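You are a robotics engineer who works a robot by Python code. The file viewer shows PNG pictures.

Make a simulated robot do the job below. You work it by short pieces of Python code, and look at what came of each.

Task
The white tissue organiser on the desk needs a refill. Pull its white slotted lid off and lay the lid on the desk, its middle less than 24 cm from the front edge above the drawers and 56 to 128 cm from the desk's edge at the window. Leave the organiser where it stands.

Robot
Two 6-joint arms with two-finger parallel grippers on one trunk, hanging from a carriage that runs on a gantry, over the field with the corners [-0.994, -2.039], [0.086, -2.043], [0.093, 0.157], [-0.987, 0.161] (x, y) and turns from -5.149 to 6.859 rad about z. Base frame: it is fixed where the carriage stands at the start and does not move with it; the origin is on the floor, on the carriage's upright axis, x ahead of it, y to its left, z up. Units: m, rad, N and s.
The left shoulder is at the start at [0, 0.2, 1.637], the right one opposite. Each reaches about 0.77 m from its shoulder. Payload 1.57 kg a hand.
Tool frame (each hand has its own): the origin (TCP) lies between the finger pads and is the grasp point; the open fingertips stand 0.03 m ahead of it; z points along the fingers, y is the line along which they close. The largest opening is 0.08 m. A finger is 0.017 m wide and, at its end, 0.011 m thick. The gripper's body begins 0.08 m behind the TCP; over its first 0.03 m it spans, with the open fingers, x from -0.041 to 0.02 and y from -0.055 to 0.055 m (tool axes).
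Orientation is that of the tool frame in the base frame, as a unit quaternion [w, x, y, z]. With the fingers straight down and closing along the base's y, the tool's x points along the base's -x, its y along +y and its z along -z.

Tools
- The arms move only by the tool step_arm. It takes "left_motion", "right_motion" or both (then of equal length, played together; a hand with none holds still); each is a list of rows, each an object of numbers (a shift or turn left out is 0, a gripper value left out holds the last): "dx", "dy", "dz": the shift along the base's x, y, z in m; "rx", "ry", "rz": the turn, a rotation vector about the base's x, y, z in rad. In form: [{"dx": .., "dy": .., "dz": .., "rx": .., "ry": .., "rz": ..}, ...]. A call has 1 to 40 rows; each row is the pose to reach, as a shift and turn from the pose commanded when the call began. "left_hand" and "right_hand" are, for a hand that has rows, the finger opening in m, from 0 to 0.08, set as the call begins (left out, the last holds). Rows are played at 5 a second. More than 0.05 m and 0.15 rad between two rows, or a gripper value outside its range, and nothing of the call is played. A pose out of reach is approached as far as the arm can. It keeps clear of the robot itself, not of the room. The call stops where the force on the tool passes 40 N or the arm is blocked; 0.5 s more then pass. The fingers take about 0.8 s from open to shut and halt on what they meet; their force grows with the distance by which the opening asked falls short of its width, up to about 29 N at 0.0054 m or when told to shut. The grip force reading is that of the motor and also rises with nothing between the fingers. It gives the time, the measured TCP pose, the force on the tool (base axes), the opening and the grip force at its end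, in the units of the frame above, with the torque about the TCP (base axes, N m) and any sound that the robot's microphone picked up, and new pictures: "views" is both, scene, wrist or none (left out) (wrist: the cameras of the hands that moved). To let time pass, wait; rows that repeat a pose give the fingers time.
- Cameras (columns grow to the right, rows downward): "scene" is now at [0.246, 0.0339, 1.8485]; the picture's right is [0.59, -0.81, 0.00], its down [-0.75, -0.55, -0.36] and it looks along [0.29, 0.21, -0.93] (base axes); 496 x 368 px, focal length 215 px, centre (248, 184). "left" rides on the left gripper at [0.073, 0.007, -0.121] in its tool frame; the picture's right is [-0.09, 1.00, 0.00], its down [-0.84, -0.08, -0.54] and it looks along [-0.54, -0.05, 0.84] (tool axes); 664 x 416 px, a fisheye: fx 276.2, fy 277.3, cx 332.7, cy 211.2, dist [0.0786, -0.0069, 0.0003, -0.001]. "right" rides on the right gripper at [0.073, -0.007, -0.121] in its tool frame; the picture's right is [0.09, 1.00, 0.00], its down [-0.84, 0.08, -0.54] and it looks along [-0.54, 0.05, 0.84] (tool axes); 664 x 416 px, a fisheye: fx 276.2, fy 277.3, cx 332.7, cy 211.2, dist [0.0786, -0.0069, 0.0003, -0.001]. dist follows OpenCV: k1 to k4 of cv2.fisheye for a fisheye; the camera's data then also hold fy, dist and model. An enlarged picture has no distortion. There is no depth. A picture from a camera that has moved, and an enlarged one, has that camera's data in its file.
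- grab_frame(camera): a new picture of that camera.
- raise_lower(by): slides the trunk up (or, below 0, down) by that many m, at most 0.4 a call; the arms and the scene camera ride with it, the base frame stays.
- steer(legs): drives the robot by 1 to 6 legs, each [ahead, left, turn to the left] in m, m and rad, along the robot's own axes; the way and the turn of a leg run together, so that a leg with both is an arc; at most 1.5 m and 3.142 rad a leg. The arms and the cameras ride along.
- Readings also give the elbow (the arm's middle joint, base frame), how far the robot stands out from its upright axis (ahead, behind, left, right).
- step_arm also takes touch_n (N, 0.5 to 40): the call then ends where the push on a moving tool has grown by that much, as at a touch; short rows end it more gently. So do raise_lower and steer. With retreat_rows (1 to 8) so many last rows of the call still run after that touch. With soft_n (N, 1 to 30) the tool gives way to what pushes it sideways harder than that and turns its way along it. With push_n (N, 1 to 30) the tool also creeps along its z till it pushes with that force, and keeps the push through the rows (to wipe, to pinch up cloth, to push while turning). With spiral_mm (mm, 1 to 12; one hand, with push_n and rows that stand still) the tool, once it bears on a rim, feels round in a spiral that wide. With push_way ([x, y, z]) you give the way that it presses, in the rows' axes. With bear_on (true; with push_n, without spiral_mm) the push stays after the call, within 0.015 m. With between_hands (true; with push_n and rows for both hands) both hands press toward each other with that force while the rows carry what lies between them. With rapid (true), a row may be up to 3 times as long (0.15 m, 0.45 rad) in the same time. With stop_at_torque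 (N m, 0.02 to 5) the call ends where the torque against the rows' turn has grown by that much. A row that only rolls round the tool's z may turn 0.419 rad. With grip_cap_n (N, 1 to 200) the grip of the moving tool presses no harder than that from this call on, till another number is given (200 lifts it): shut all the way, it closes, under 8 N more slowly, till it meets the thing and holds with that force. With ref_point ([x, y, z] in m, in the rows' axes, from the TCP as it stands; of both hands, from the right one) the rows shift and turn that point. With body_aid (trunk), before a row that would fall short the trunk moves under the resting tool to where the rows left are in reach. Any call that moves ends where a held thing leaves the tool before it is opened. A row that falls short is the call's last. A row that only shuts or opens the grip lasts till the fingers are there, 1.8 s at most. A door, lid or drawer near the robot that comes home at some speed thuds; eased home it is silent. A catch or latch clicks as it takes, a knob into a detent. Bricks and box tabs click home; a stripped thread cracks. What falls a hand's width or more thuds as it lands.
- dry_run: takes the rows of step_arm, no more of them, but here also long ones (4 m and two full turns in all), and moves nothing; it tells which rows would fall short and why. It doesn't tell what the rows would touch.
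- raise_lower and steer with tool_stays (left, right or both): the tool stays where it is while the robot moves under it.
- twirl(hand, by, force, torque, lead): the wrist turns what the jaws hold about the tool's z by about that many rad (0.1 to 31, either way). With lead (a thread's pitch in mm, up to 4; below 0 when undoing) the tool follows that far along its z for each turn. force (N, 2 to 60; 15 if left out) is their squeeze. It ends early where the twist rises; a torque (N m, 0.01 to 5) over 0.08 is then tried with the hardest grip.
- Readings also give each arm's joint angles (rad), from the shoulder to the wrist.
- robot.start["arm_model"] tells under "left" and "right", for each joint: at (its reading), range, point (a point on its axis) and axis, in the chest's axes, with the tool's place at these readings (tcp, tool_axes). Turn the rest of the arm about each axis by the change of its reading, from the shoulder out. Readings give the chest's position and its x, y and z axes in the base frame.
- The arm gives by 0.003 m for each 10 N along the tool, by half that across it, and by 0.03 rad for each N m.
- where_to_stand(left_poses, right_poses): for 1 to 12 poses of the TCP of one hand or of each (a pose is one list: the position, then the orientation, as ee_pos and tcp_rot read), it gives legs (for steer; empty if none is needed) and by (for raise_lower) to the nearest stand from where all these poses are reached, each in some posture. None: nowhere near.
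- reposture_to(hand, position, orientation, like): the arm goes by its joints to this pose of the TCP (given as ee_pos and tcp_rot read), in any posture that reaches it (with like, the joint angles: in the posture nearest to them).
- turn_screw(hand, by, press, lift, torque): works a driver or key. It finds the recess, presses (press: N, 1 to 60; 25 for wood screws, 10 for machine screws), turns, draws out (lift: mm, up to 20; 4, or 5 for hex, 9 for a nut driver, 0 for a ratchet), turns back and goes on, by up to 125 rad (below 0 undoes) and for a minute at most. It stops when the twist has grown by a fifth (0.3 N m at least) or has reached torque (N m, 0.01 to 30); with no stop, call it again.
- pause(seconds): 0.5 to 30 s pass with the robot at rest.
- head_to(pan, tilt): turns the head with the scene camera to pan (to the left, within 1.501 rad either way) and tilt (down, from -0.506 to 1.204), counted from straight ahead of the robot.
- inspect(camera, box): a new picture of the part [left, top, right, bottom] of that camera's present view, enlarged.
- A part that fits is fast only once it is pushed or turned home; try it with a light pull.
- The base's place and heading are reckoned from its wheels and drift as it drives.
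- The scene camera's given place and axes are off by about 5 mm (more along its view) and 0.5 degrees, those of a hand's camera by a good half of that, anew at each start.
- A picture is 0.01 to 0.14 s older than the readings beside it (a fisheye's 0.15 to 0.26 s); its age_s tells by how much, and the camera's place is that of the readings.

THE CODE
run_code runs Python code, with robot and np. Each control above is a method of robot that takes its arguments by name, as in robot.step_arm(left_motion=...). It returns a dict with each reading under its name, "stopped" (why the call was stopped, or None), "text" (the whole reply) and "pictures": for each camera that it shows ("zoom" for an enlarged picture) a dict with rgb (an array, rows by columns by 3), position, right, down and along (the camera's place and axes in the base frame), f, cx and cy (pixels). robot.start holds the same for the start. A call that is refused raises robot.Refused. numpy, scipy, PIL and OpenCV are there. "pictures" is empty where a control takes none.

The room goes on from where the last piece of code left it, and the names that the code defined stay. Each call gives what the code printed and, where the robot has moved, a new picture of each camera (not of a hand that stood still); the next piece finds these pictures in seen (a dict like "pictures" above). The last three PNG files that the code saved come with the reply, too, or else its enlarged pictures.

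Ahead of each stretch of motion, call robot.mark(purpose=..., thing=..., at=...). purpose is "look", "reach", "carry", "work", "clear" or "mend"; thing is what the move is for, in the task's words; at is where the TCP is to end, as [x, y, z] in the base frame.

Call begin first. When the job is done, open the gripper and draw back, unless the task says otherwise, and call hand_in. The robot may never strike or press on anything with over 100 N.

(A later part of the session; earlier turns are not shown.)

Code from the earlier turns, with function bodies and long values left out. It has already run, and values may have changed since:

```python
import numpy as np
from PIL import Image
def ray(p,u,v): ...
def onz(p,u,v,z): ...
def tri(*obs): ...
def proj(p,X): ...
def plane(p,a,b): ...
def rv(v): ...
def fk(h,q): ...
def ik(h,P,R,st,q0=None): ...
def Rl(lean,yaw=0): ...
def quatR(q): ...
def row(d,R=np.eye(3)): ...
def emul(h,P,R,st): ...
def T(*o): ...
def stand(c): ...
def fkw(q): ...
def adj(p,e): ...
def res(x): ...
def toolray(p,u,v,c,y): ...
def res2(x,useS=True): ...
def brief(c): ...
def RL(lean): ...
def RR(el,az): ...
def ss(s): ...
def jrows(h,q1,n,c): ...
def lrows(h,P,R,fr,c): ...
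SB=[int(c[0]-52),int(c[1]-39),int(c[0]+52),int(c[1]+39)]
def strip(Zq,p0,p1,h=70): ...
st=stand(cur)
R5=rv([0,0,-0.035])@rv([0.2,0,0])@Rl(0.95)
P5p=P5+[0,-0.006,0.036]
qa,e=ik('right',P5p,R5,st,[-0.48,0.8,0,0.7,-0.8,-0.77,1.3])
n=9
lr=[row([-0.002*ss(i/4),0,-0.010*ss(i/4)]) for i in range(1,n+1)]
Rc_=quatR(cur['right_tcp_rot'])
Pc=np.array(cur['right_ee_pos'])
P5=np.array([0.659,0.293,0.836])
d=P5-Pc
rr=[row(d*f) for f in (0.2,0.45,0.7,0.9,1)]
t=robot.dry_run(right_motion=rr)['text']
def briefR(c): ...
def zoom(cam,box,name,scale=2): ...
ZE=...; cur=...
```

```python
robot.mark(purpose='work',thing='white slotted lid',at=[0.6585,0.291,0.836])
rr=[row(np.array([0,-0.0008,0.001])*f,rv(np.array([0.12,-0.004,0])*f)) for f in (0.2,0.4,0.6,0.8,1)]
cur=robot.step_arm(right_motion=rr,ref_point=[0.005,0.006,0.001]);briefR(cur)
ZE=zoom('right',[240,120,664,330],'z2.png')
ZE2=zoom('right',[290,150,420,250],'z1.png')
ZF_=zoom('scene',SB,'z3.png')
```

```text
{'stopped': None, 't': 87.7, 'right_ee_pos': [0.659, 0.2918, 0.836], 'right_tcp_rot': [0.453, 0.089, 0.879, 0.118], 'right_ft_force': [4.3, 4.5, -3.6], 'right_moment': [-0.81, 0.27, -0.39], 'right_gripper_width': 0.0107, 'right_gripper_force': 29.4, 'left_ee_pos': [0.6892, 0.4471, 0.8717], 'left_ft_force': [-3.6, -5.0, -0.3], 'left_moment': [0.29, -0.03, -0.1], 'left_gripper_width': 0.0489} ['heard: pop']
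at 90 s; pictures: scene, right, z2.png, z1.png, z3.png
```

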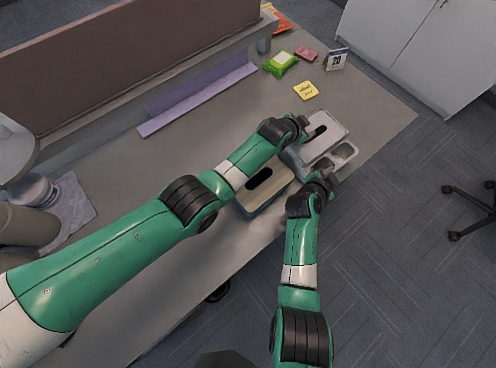

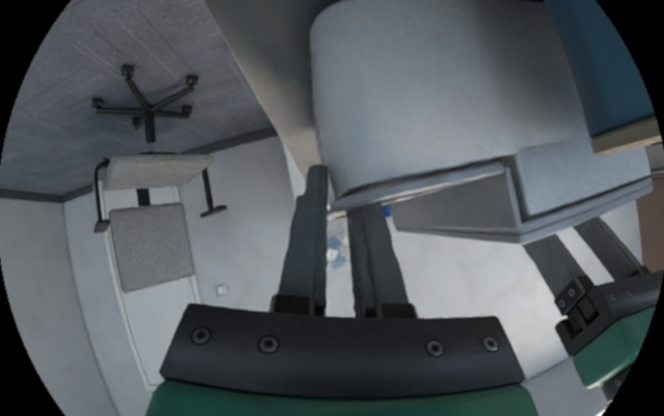

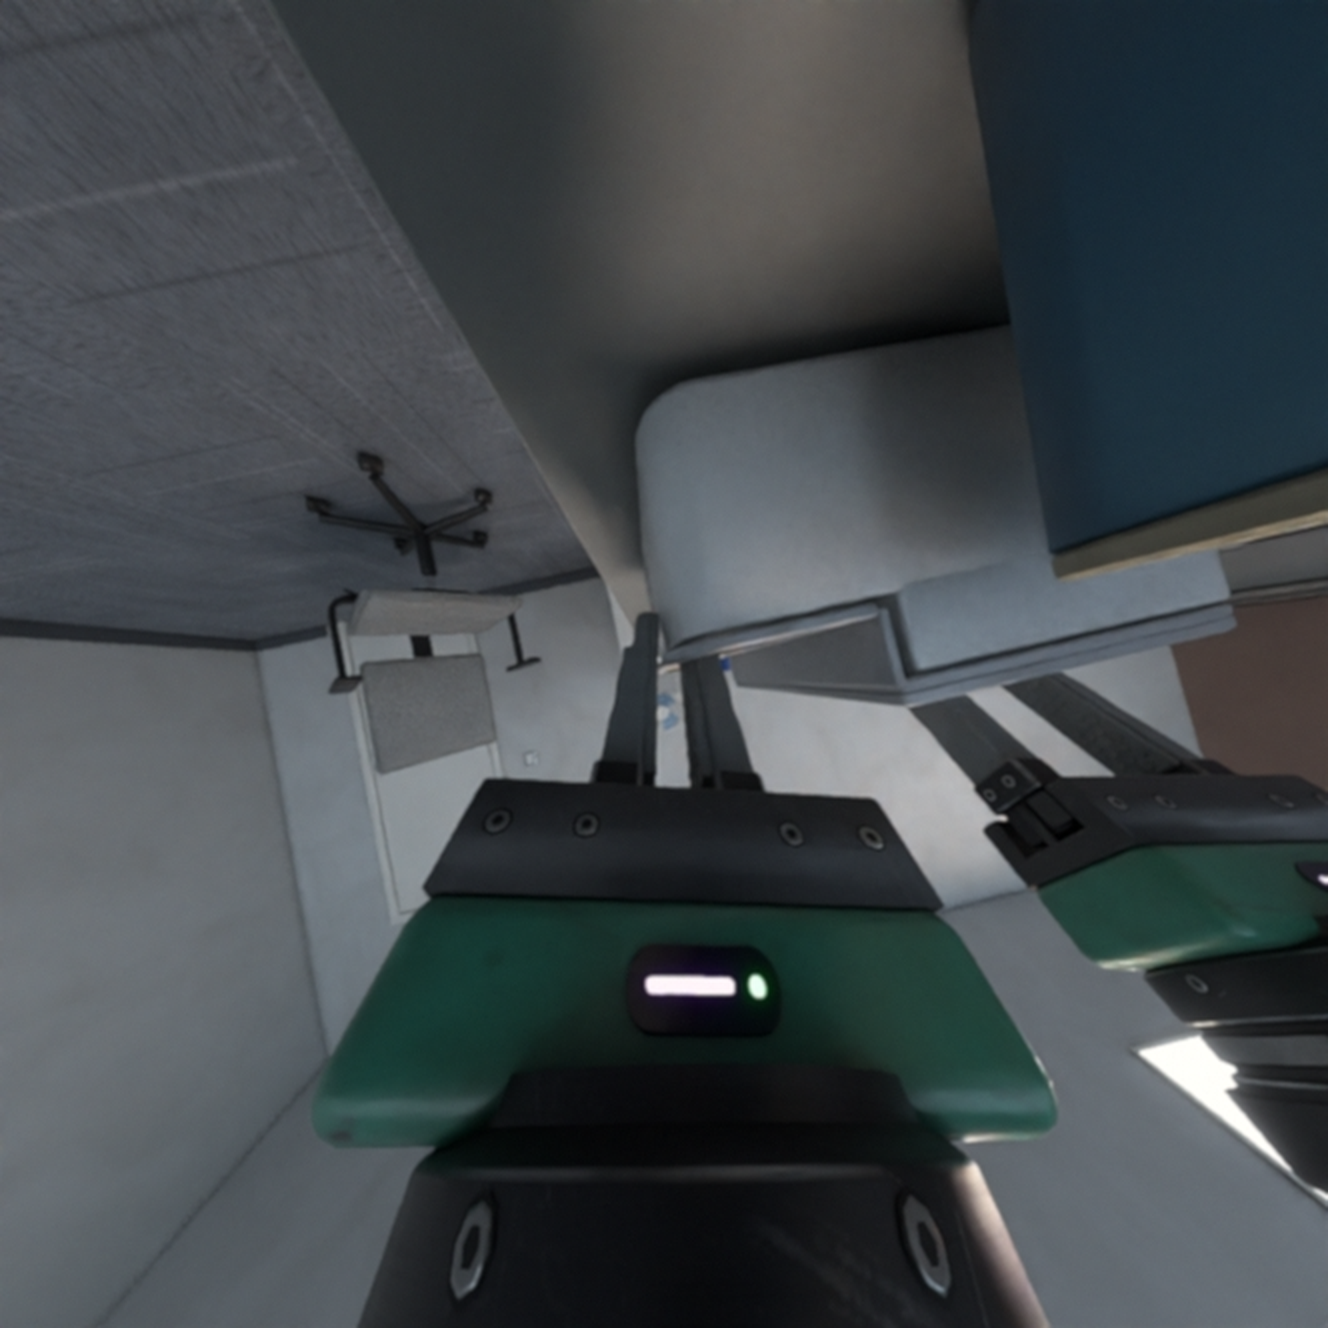

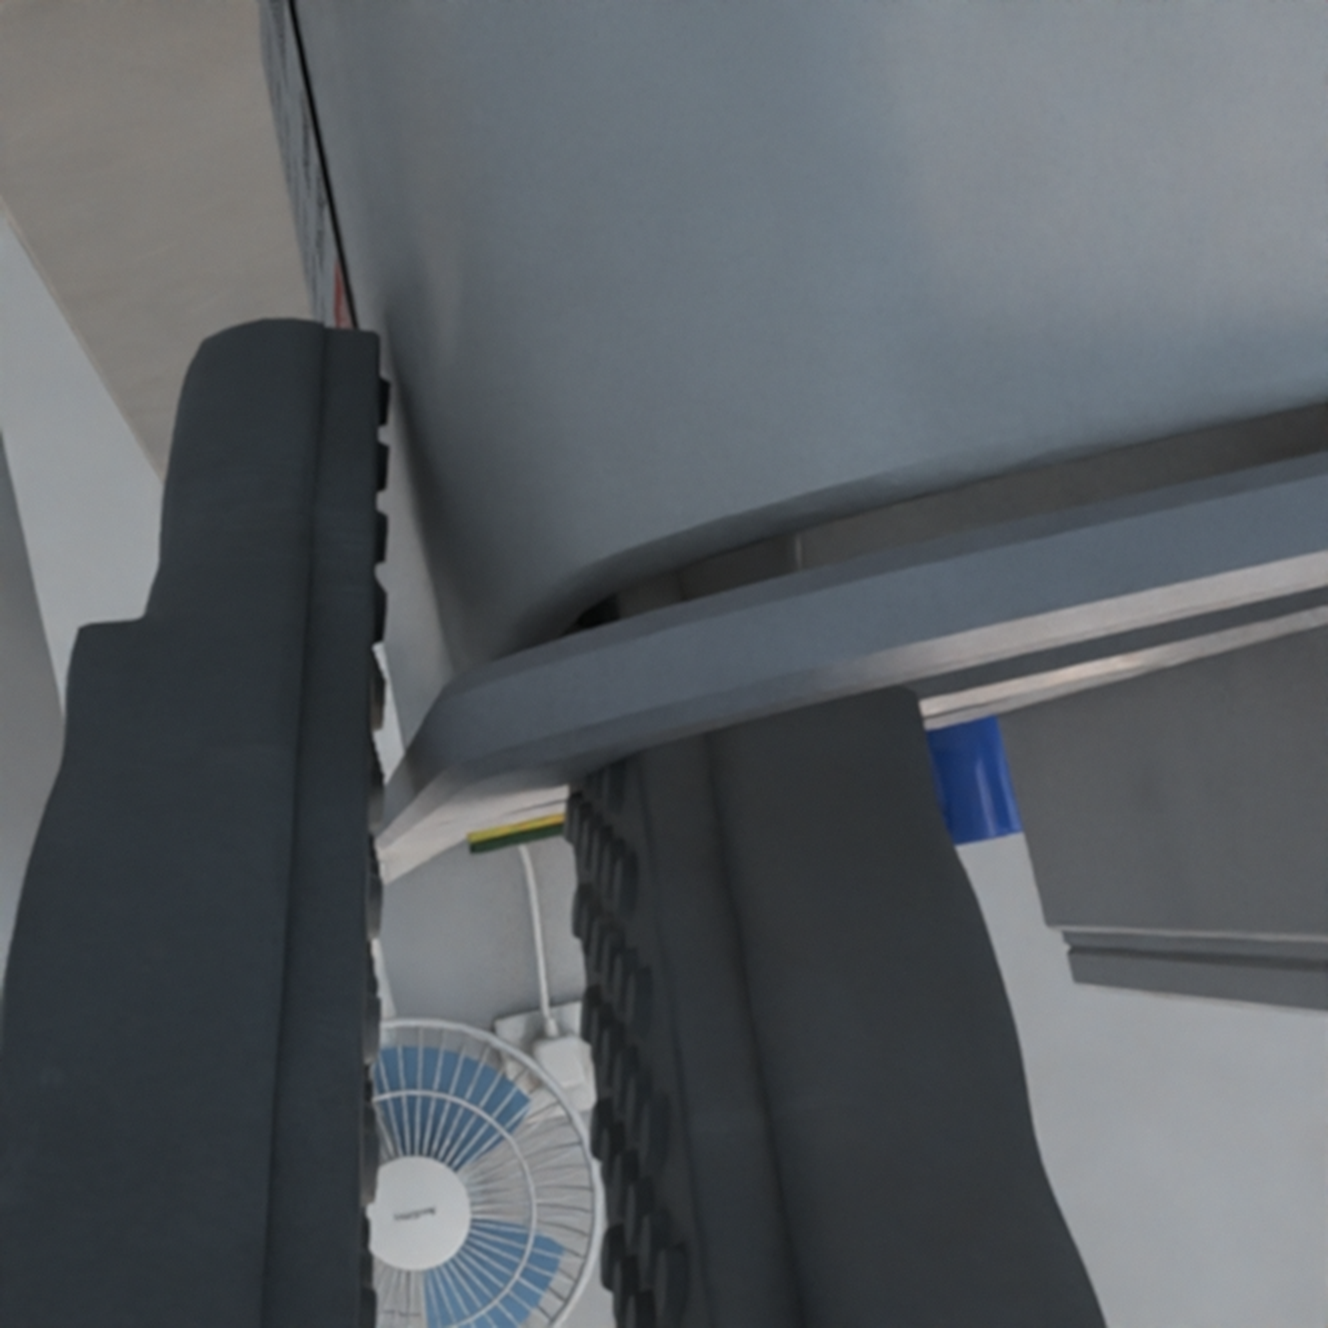

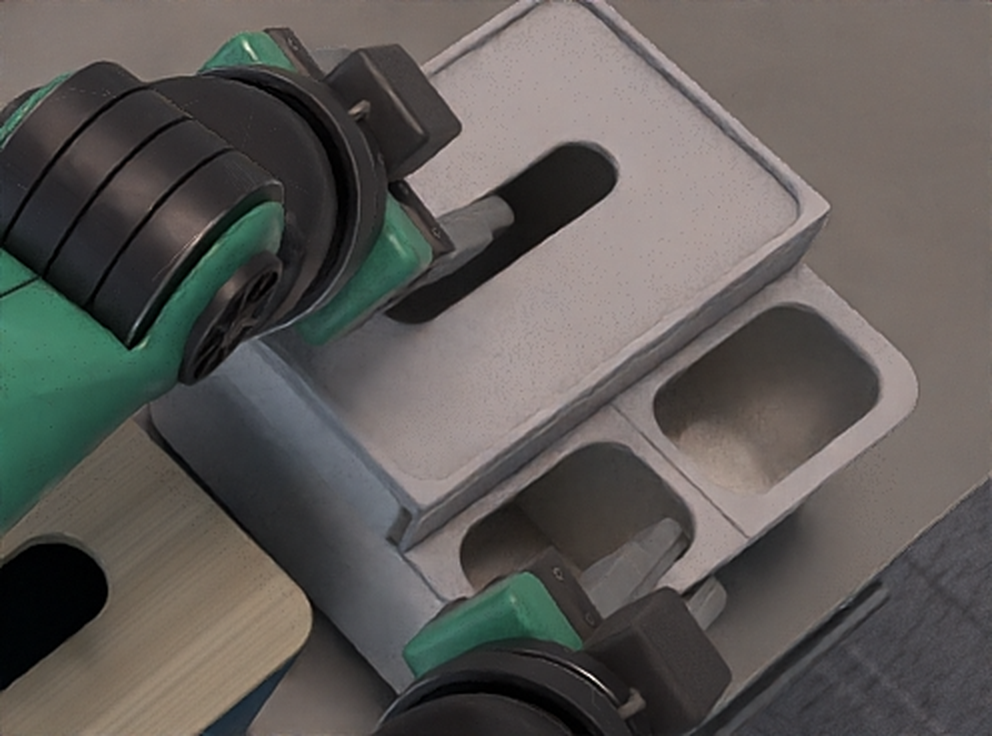

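```python
robot.mark(purpose='work',thing='white slotted lid',at=[0.690,0.448,0.882])
zs=(0,0,0.001,0.004,0.008,0.011)
lr=[row([0,0,z]) for z in zs];rr=[row([0,-0.25*z,1.3*z]) for z in zs]
t=robot.dry_run(left_motion=lr,right_motion=rr)['text'];print(t)
if 'short' not in t:
    cur=robot.step_arm(left_motion=lr,right_motion=rr,right_hand=0.03);briefR(cur);print(cur['right_joint angles'],cur['left_joint angles'])
    ZE=zoom('right',[290,0,664,300],'z2.png')
    ZD4=zoom('left',[40,40,430,280],'z1.png')
    ZF_=zoom('scene',SB,'z3.png')
```

```text
every row is in reach
{'stopped': None, 't': 92.5, 'right_ee_pos': [0.66, 0.2905, 0.8498], 'right_tcp_rot': [0.454, 0.086, 0.876, 0.135], 'right_ft_force': [0.6, -0.1, -0.1], 'right_moment': [-0.01, 0.01, 0.0], 'right_gripper_width': 0.0298, 'right_gripper_force': 0.0, 'left_ee_pos': [0.6894, 0.4484, 0.8821], 'left_ft_force': [-0.7, -1.2, -0.7], 'left_moment': [0.04, 0.03, 0.0], 'left_gripper_width': 0.0483} []
[-0.452, 0.696, 0.0, 0.897, -0.628, -0.778, 1.169] [-0.099, 0.923, 0.0, 0.668, 0.0, -0.723, -0.29]
at 92 s; pictures: scene, right, left, z2.png, z1.png, z3.png
```

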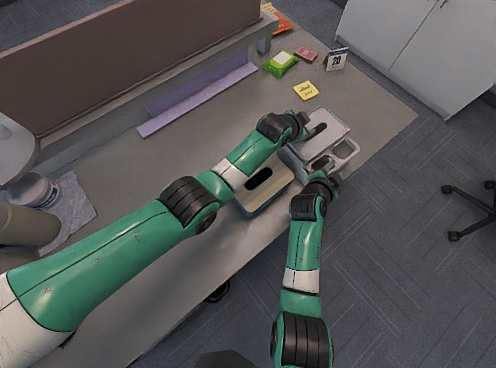

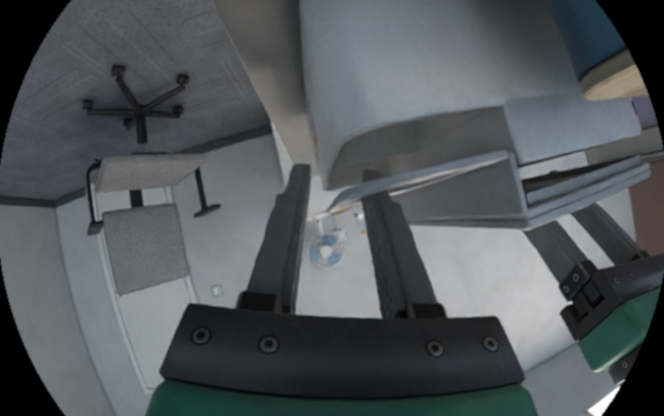

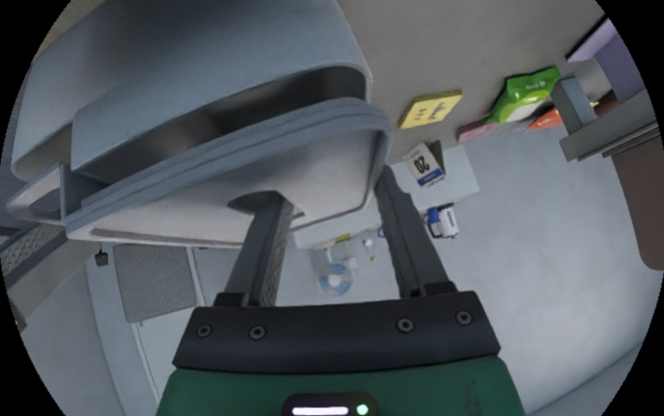

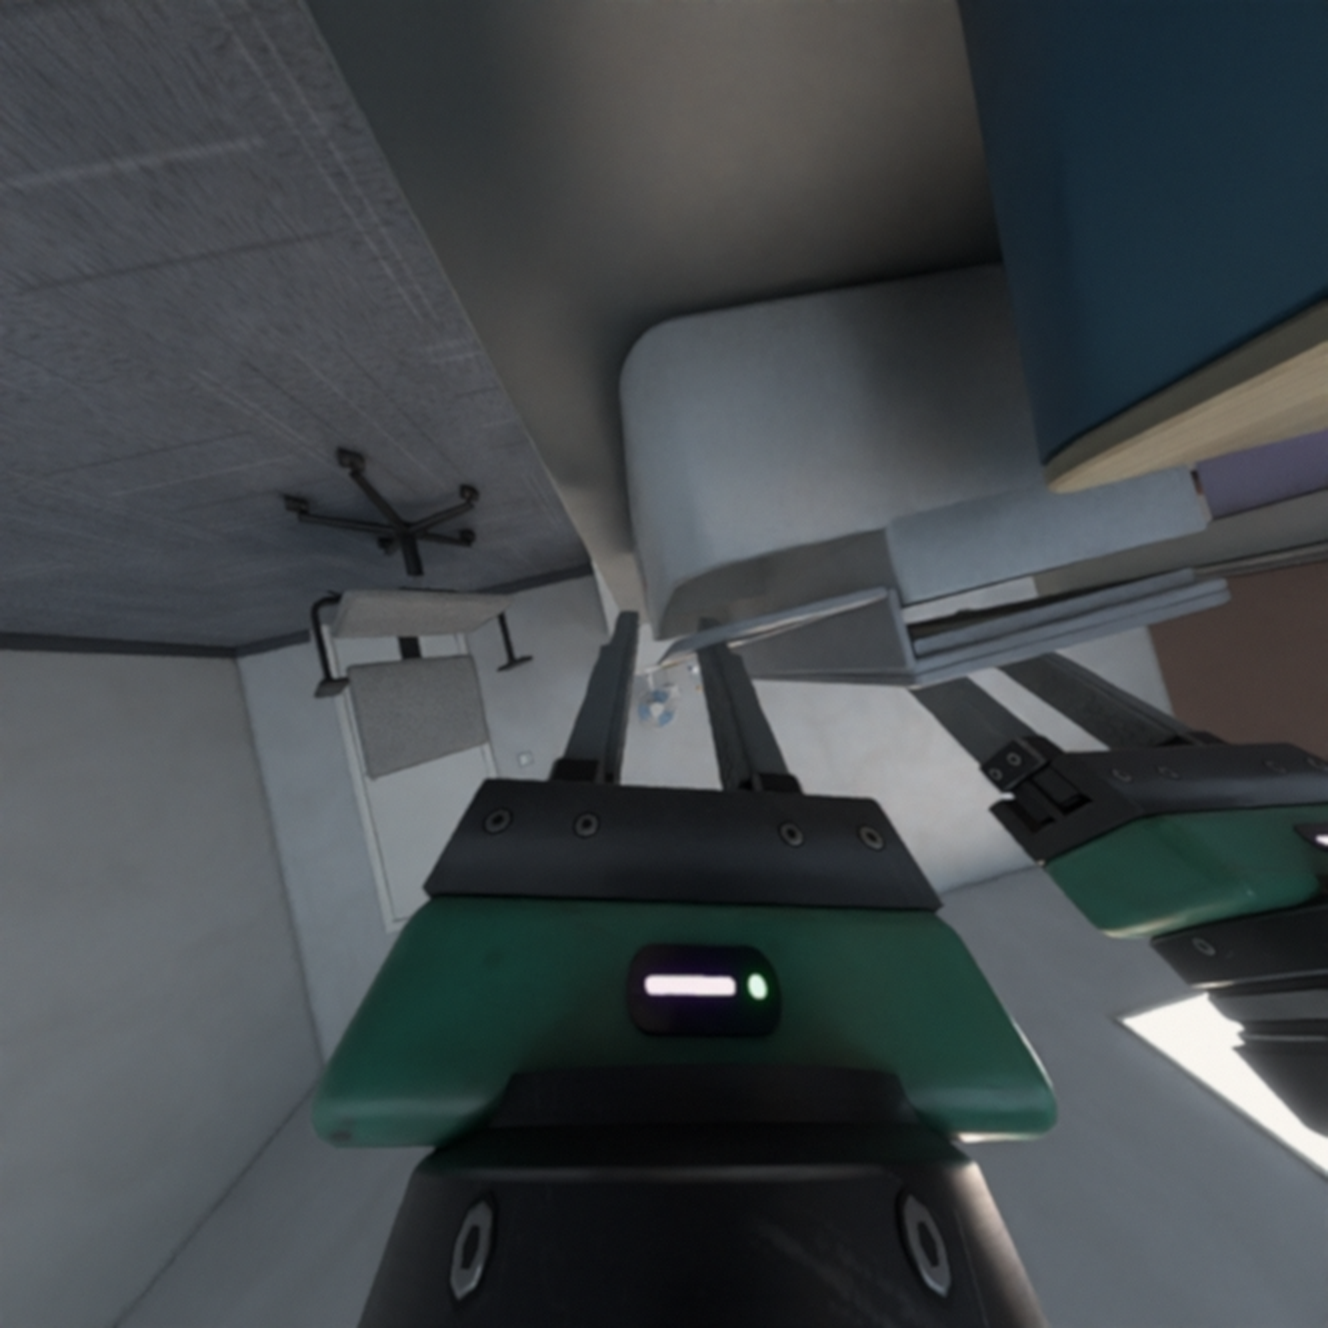

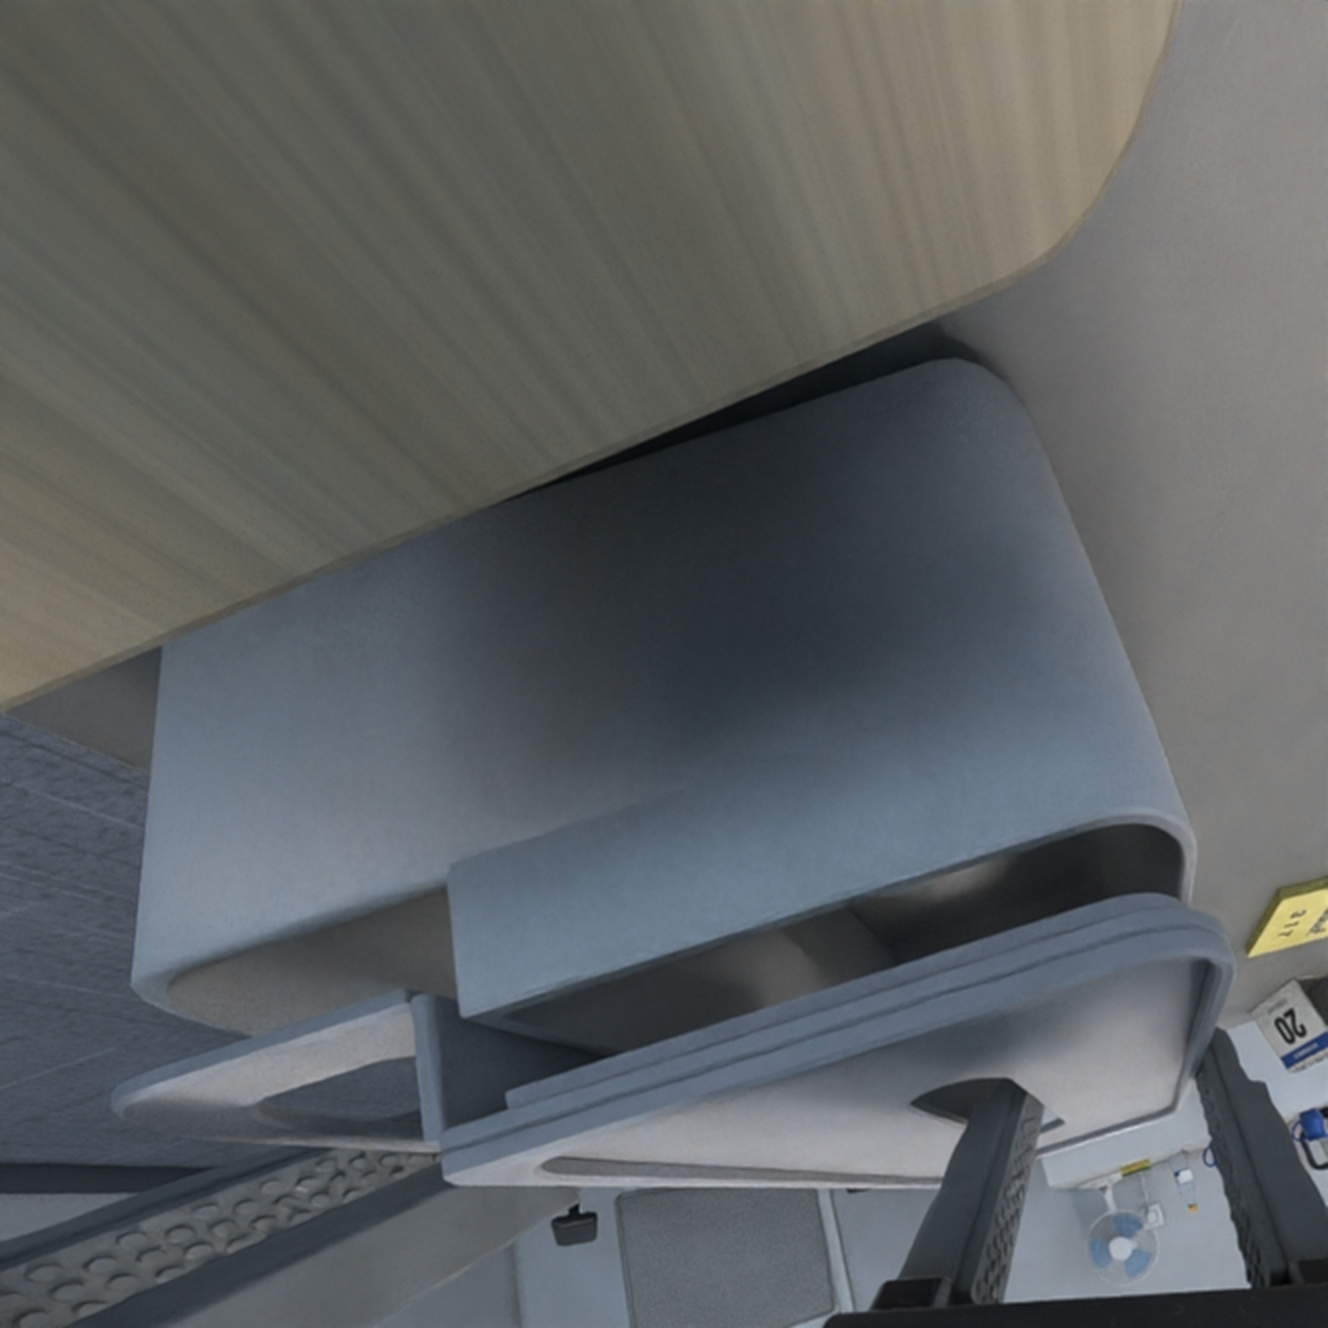

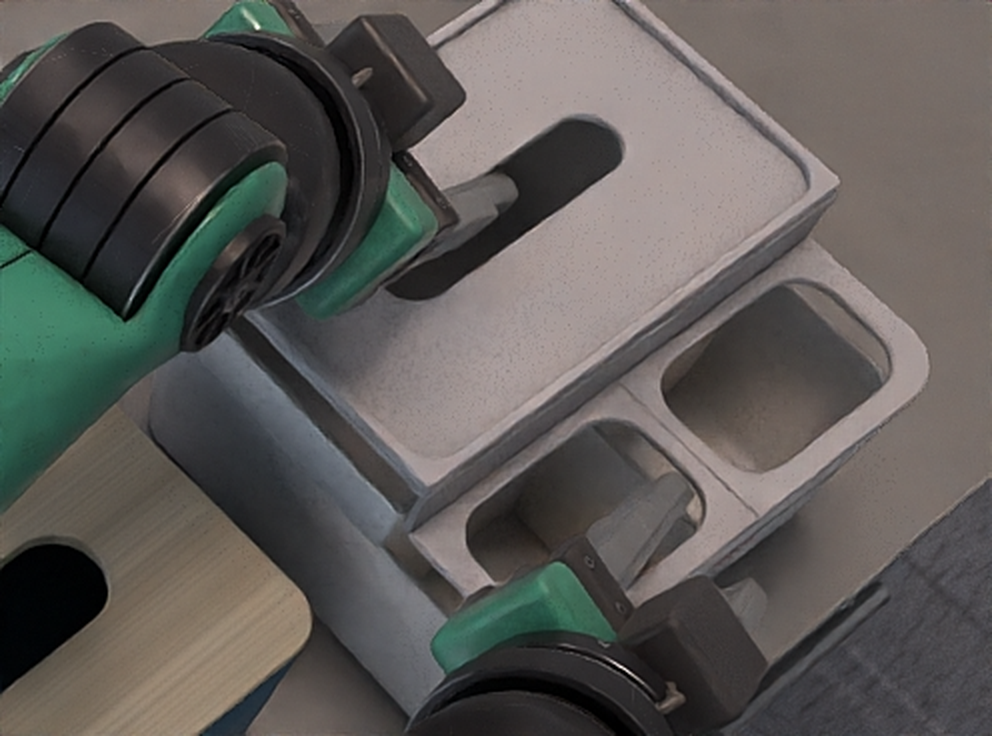

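```python
st=stand(cur);Pc=np.array(cur['right_ee_pos']);Rc_=quatR(cur['right_tcp_rot'])
way=[([0,-0.003,0.009],0.02,0),([-0.001,-0.007,0.022],0.06,0),([-0.002,-0.013,0.034],0.10,0),([-0.002,-0.035,0.040],0.13,0),([0.004,-0.072,0.041],0.14,0),([0.014,-0.112,0.041],0.14,0),([0.024,-0.142,0.041],0.14,0),([0.028,-0.155,0.041],0.14,0)]
rr=[row(d,rv(-a*Rc_[:,1])) for d,a,_ in way]
t=robot.dry_run(right_motion=rr)['text'];print(t)
if 'short' not in t:
    robot.mark(purpose='clear',thing='white tissue organiser',at=(Pc+way[-1][0]).tolist())
    cur=robot.step_arm(right_motion=rr);briefR(cur)
    if not cur['stopped']:
        robot.mark(purpose='carry',thing='white slotted lid',at=[0.252,0.45,0.775])
        cur=robot.raise_lower(by=0.11);brief(cur)
        ZF_=zoom('scene',[215,95,385,225],'z3.png')
```

```text
every row is in reach
{'stopped': None, 't': 94.6, 'right_ee_pos': [0.6869, 0.1368, 0.8916], 'right_tcp_rot': [0.513, 0.098, 0.843, 0.128], 'right_ft_force': [1.2, -0.2, -0.9], 'right_moment': [-0.01, 0.03, 0.0], 'right_gripper_width': 0.0298, 'right_gripper_force': 0.0, 'left_ee_pos': [0.6895, 0.4482, 0.8821], 'left_ft_force': [0.6, -0.2, -0.2], 'left_moment': [0.01, 0.03, -0.02], 'left_gripper_width': 0.0483} []
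{'stopped': None, 't': 96.5, 'left_ee_pos': [0.6887, 0.4495, 0.9917], 'left_tcp_rot': [0.41, 0.061, 0.905, 0.093], 'left_ft_force': [0.4, -0.7, -0.5], 'left_mean force': None, 'left_moment': [0.03, 0.02, -0.03], 'left_gripper_width': 0.0483, 'left_gripper_force': 27.8, 'robot x, y, heading': [0.0818, 0.1523, 0.261], 'chest position': [0.0798, 0.1514, 1.323]} []
at 97 s; pictures: scene, right, left, z3.png
```

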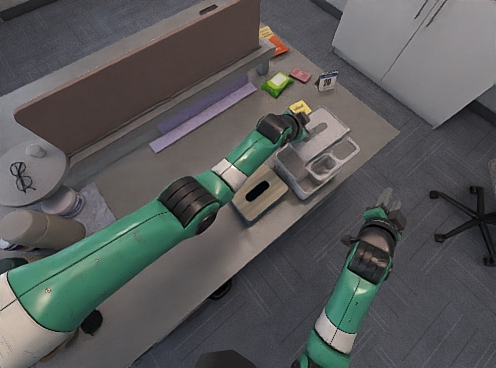

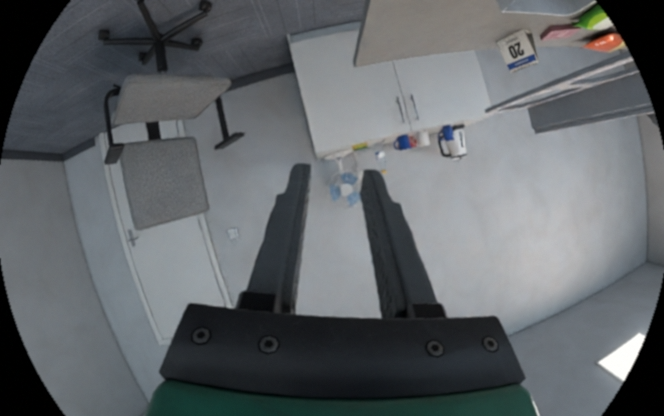

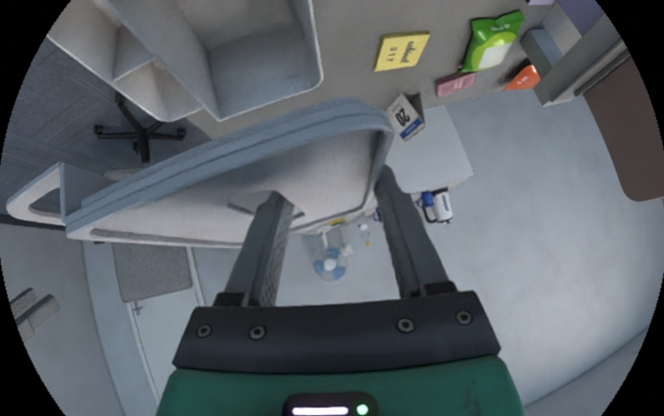

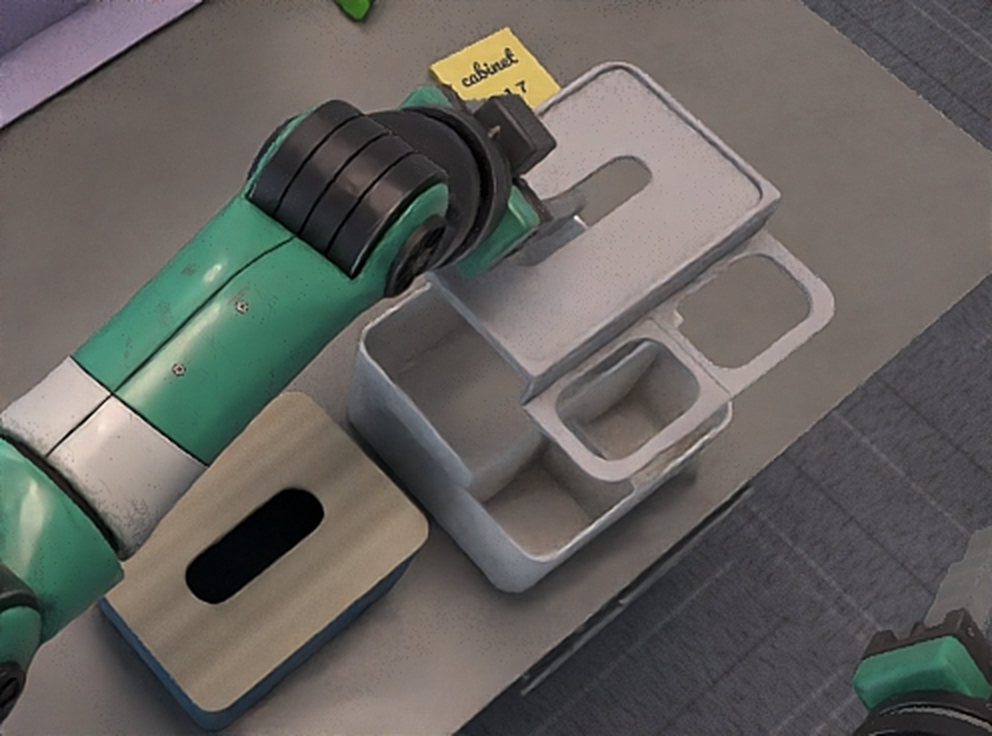

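```python
robot.mark(purpose='carry',thing='white slotted lid',at=[0.252,0.45,0.775])
cur=robot.steer(legs=[[-0.261,0.068,0]]);brief(cur)
Sx=zoom('scene',[130,90,390,330],'z3.png')
```

```text
{'stopped': None, 't': 98.7, 'left_ee_pos': [0.4294, 0.4471, 0.9932], 'left_tcp_rot': [0.41, 0.063, 0.905, 0.092], 'left_ft_force': [0.8, -0.8, -0.3], 'left_mean force': None, 'left_moment': [0.04, 0.0, -0.03], 'left_gripper_width': 0.0483, 'left_gripper_force': 27.8, 'robot x, y, heading': [-0.1824, 0.1519, 0.254], 'chest position': [-0.181, 0.1516, 1.3229]} []
at 99 s; pictures: scene, right, left, z3.png
```

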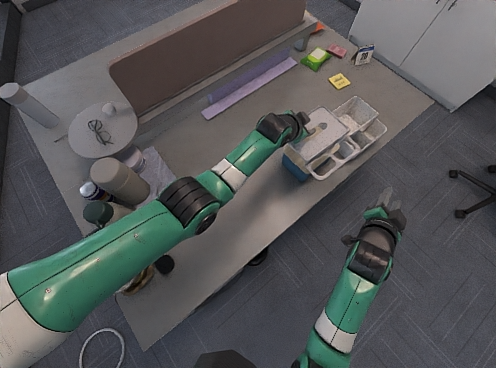

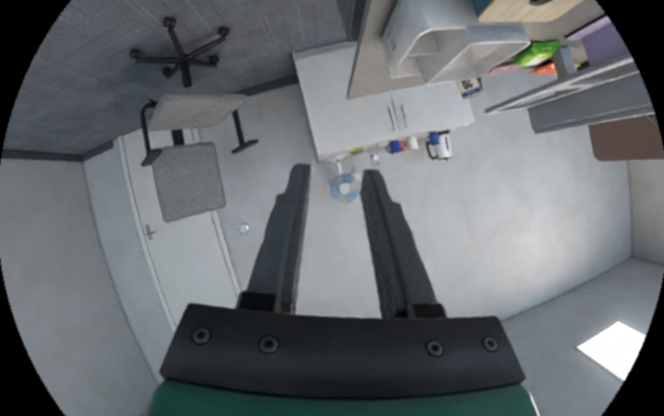

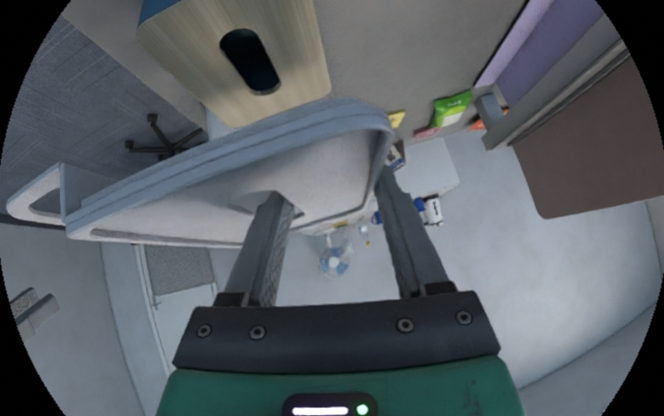

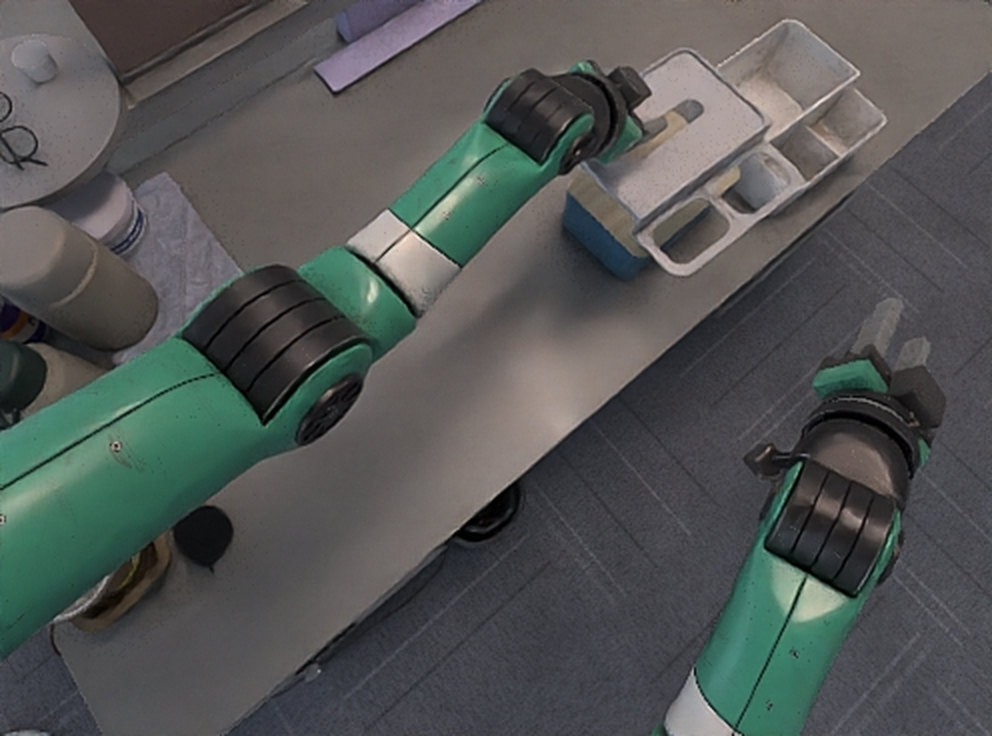

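```python
Sc=seen['scene']
Sy=zoom('scene',[100,290,200,366],'z1.png')
print('corner near',onz(Sc,143,351,0.75),'corner far',onz(Sc,436,102,0.75),'edge',onz(Sx,300,206,0.75),'end',onz(Sx,50,360,0.75))
print('blue foot',onz(Sx,284,116,0.75),onz(Sx,308,139,0.75))
Pc=np.array(cur['left_ee_pos']);Rc_=quatR(cur['left_tcp_rot'])
PL_=np.array([0.252,0.452,0.790]);wr=np.array([-0.15,0,0.035])
pts=[(0.422,0.991),(0.403,0.984),(0.372,0.972),(0.335,0.957),(0.300,0.940),(0.273,0.917),(0.258,0.888),(0.252,0.856),(0.252,0.826),(0.252,0.803),(0.252,0.790)]
rows=[row([x-Pc[0],(PL_[1]-Pc[1])*ss((i+1)/9),z-Pc[2]],rv(wr*ss((i-1)/8))) for i,(x,z) in enumerate(pts)]
print(robot.dry_run(left_motion=rows+[row(PL_-Pc-[0,0,0.02],rv(wr))])['text'])
```

```text
corner near [-0.3452  0.2635  0.75  ] corner far [1.1669 0.2529 0.75  ] edge [0.2706 0.2548 0.75  ] end [-0.3416  0.3472  0.75  ]
blue foot [0.4019 0.4546 0.75  ] [0.4055 0.3672 0.75  ]
left hand would fall short: row 4, 5 (row 4: joint 5 at its end (1 is at the shoulder); short by 0.011 m and 0.0 rad; another posture of the arm reaches the last pose; with body_aid the robot looks for a place from which the rows are in reach)
at 99 s; pictures: scene, z1.png
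```

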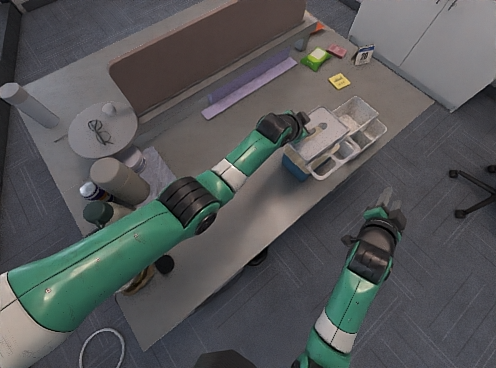

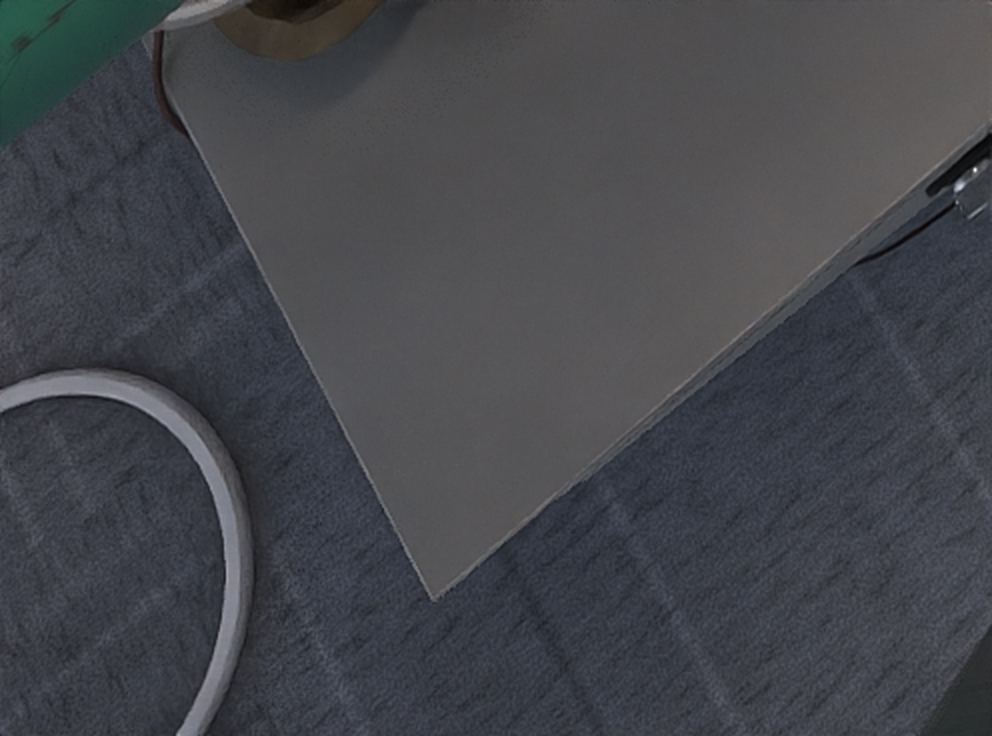

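```python
pts=[(0.422,0.989),(0.403,0.978),(0.372,0.958),(0.336,0.937),(0.302,0.922),(0.275,0.906),(0.259,0.882),(0.254,0.852),(0.254,0.824),(0.254,0.802),(0.254,0.790)]
rows=[row([x-Pc[0],(PL_[1]-Pc[1])*ss((i+1)/9),z-Pc[2]],rv(wr*ss((i-1)/8))) for i,(x,z) in enumerate(pts)]
t=robot.dry_run(left_motion=rows)['text'];print(t)
if 'short' not in t:
    robot.mark(purpose='carry',thing='white slotted lid',at=[0.254,0.452,0.777])
    cur=robot.step_arm(left_motion=rows);brief(cur)
    if not cur['stopped']:
        cur=robot.step_arm(left_motion=[row([0,0,-z]) for z in (0.004,0.007,0.009,0.011,0.013,0.015,0.017,0.019)],touch_n=2.5);brief(cur)
    ZD4=zoom('left',[60,60,460,300],'z1.png')
    Sx=zoom('scene',[205,140,325,240],'z3.png')
```

```text
every row is in reach
{'stopped': None, 't': 101.4, 'left_ee_pos': [0.2524, 0.4526, 0.7916], 'left_tcp_rot': [0.412, 0.015, 0.911, 0.034], 'left_ft_force': [-0.6, -0.4, -0.3], 'left_mean force': None, 'left_moment': [0.05, 0.02, 0.0], 'left_gripper_width': 0.0483, 'left_gripper_force': 27.7, 'robot x, y, heading': [-0.1823, 0.1509, 0.256], 'chest position': [-0.1813, 0.1516, 1.3229]} []
{'stopped': "stopped in row 7 (left hand): the force on the tool changed by as much as was asked; the commanded pose now lies on the row's line, as far along as the tool got", 't': 103.2, 'left_ee_pos': [0.252, 0.4519, 0.7782], 'left_tcp_rot': [0.412, 0.015, 0.911, 0.034], 'left_ft_force': [-0.6, 0.5, -0.6], 'left_mean force': None, 'left_moment': [0.04, 0.02, 0.01], 'left_gripper_width': 0.0483, 'left_gripper_force': 28.1, 'robot x, y, heading': [-0.1822, 0.1509, 0.256], 'chest position': [-0.1813, 0.1517, 1.3228]} []
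at 103 s; pictures: scene, left, z1.png, z3.png
```

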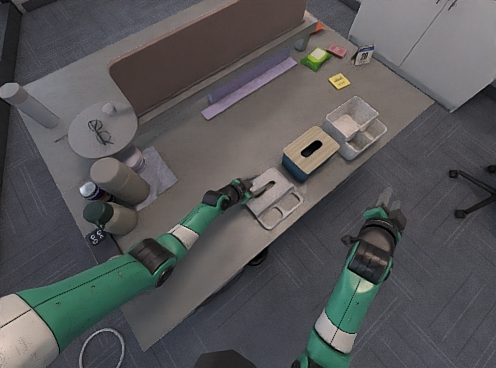

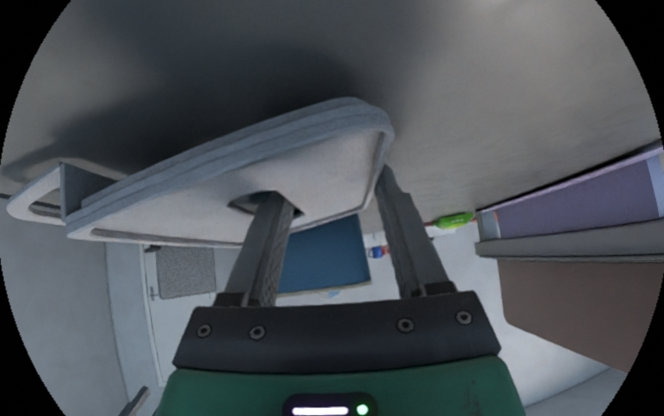

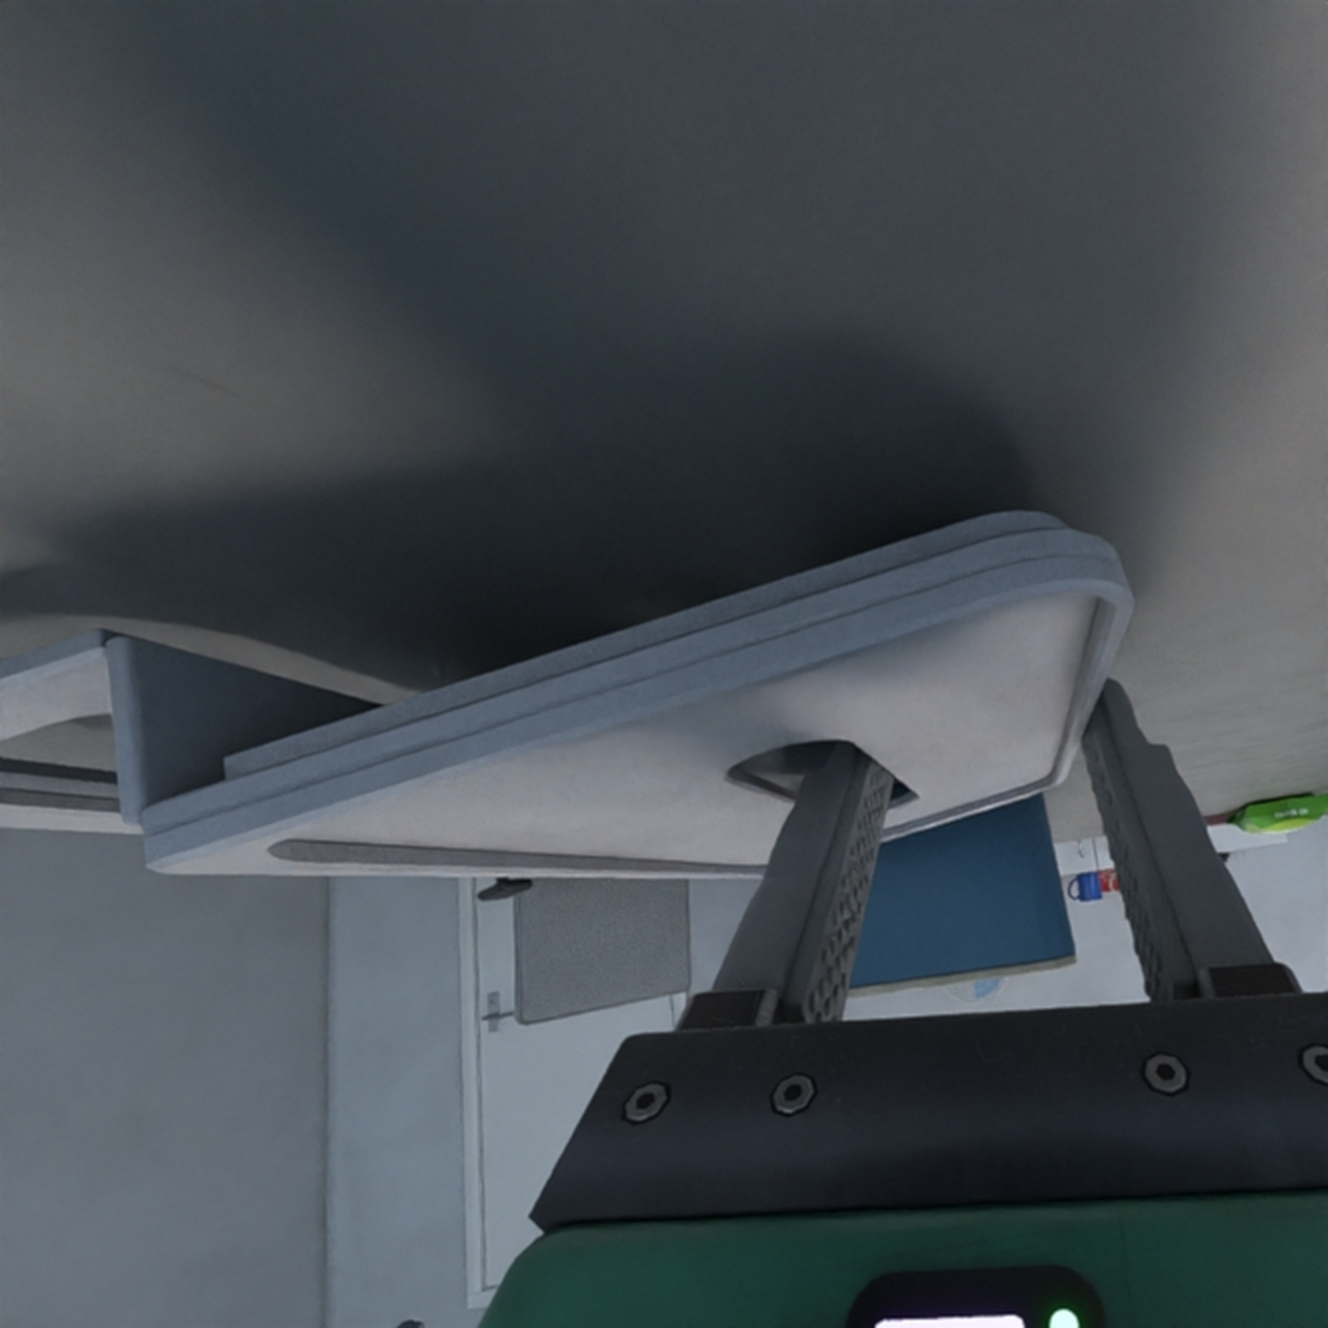

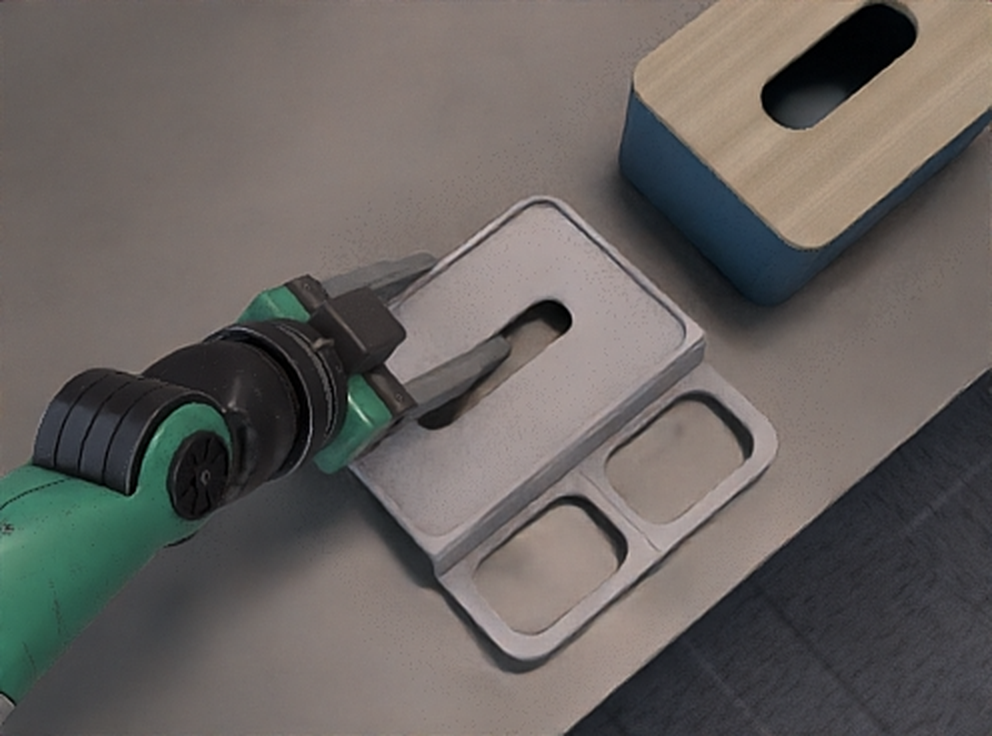

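```python
rows=[row(d) for d in ([0,0,0],[0,0,0],[0,0,0.001],[-0.003,0,0.007],[-0.01,-0.001,0.02],[-0.022,-0.003,0.042],[-0.04,-0.006,0.07],[-0.056,-0.009,0.092],[-0.062,-0.01,0.10])]
t=robot.dry_run(left_motion=rows)['text'];print(t)
if 'short' not in t:
    robot.mark(purpose='clear',thing='white slotted lid',at=[0.19,0.442,0.878])
    cur=robot.step_arm(left_motion=rows,left_hand=0.059);brief(cur)
    Sx=zoom('scene',[205,140,325,240],'z1.png')
    Sz=zoom('scene',[305,85,405,170],'z2.png')
```

```text
every row is in reach
{'stopped': None, 't': 105.7, 'left_ee_pos': [0.1917, 0.4424, 0.875], 'left_tcp_rot': [0.411, 0.015, 0.911, 0.035], 'left_ft_force': [0.2, -0.3, 0.6], 'left_mean force': None, 'left_moment': [0.03, -0.01, -0.01], 'left_gripper_width': 0.0591, 'left_gripper_force': 0.0, 'robot x, y, heading': [-0.1822, 0.1509, 0.256], 'chest position': [-0.1814, 0.1516, 1.3229]} []
at 106 s; pictures: scene, left, z1.png, z2.png
```

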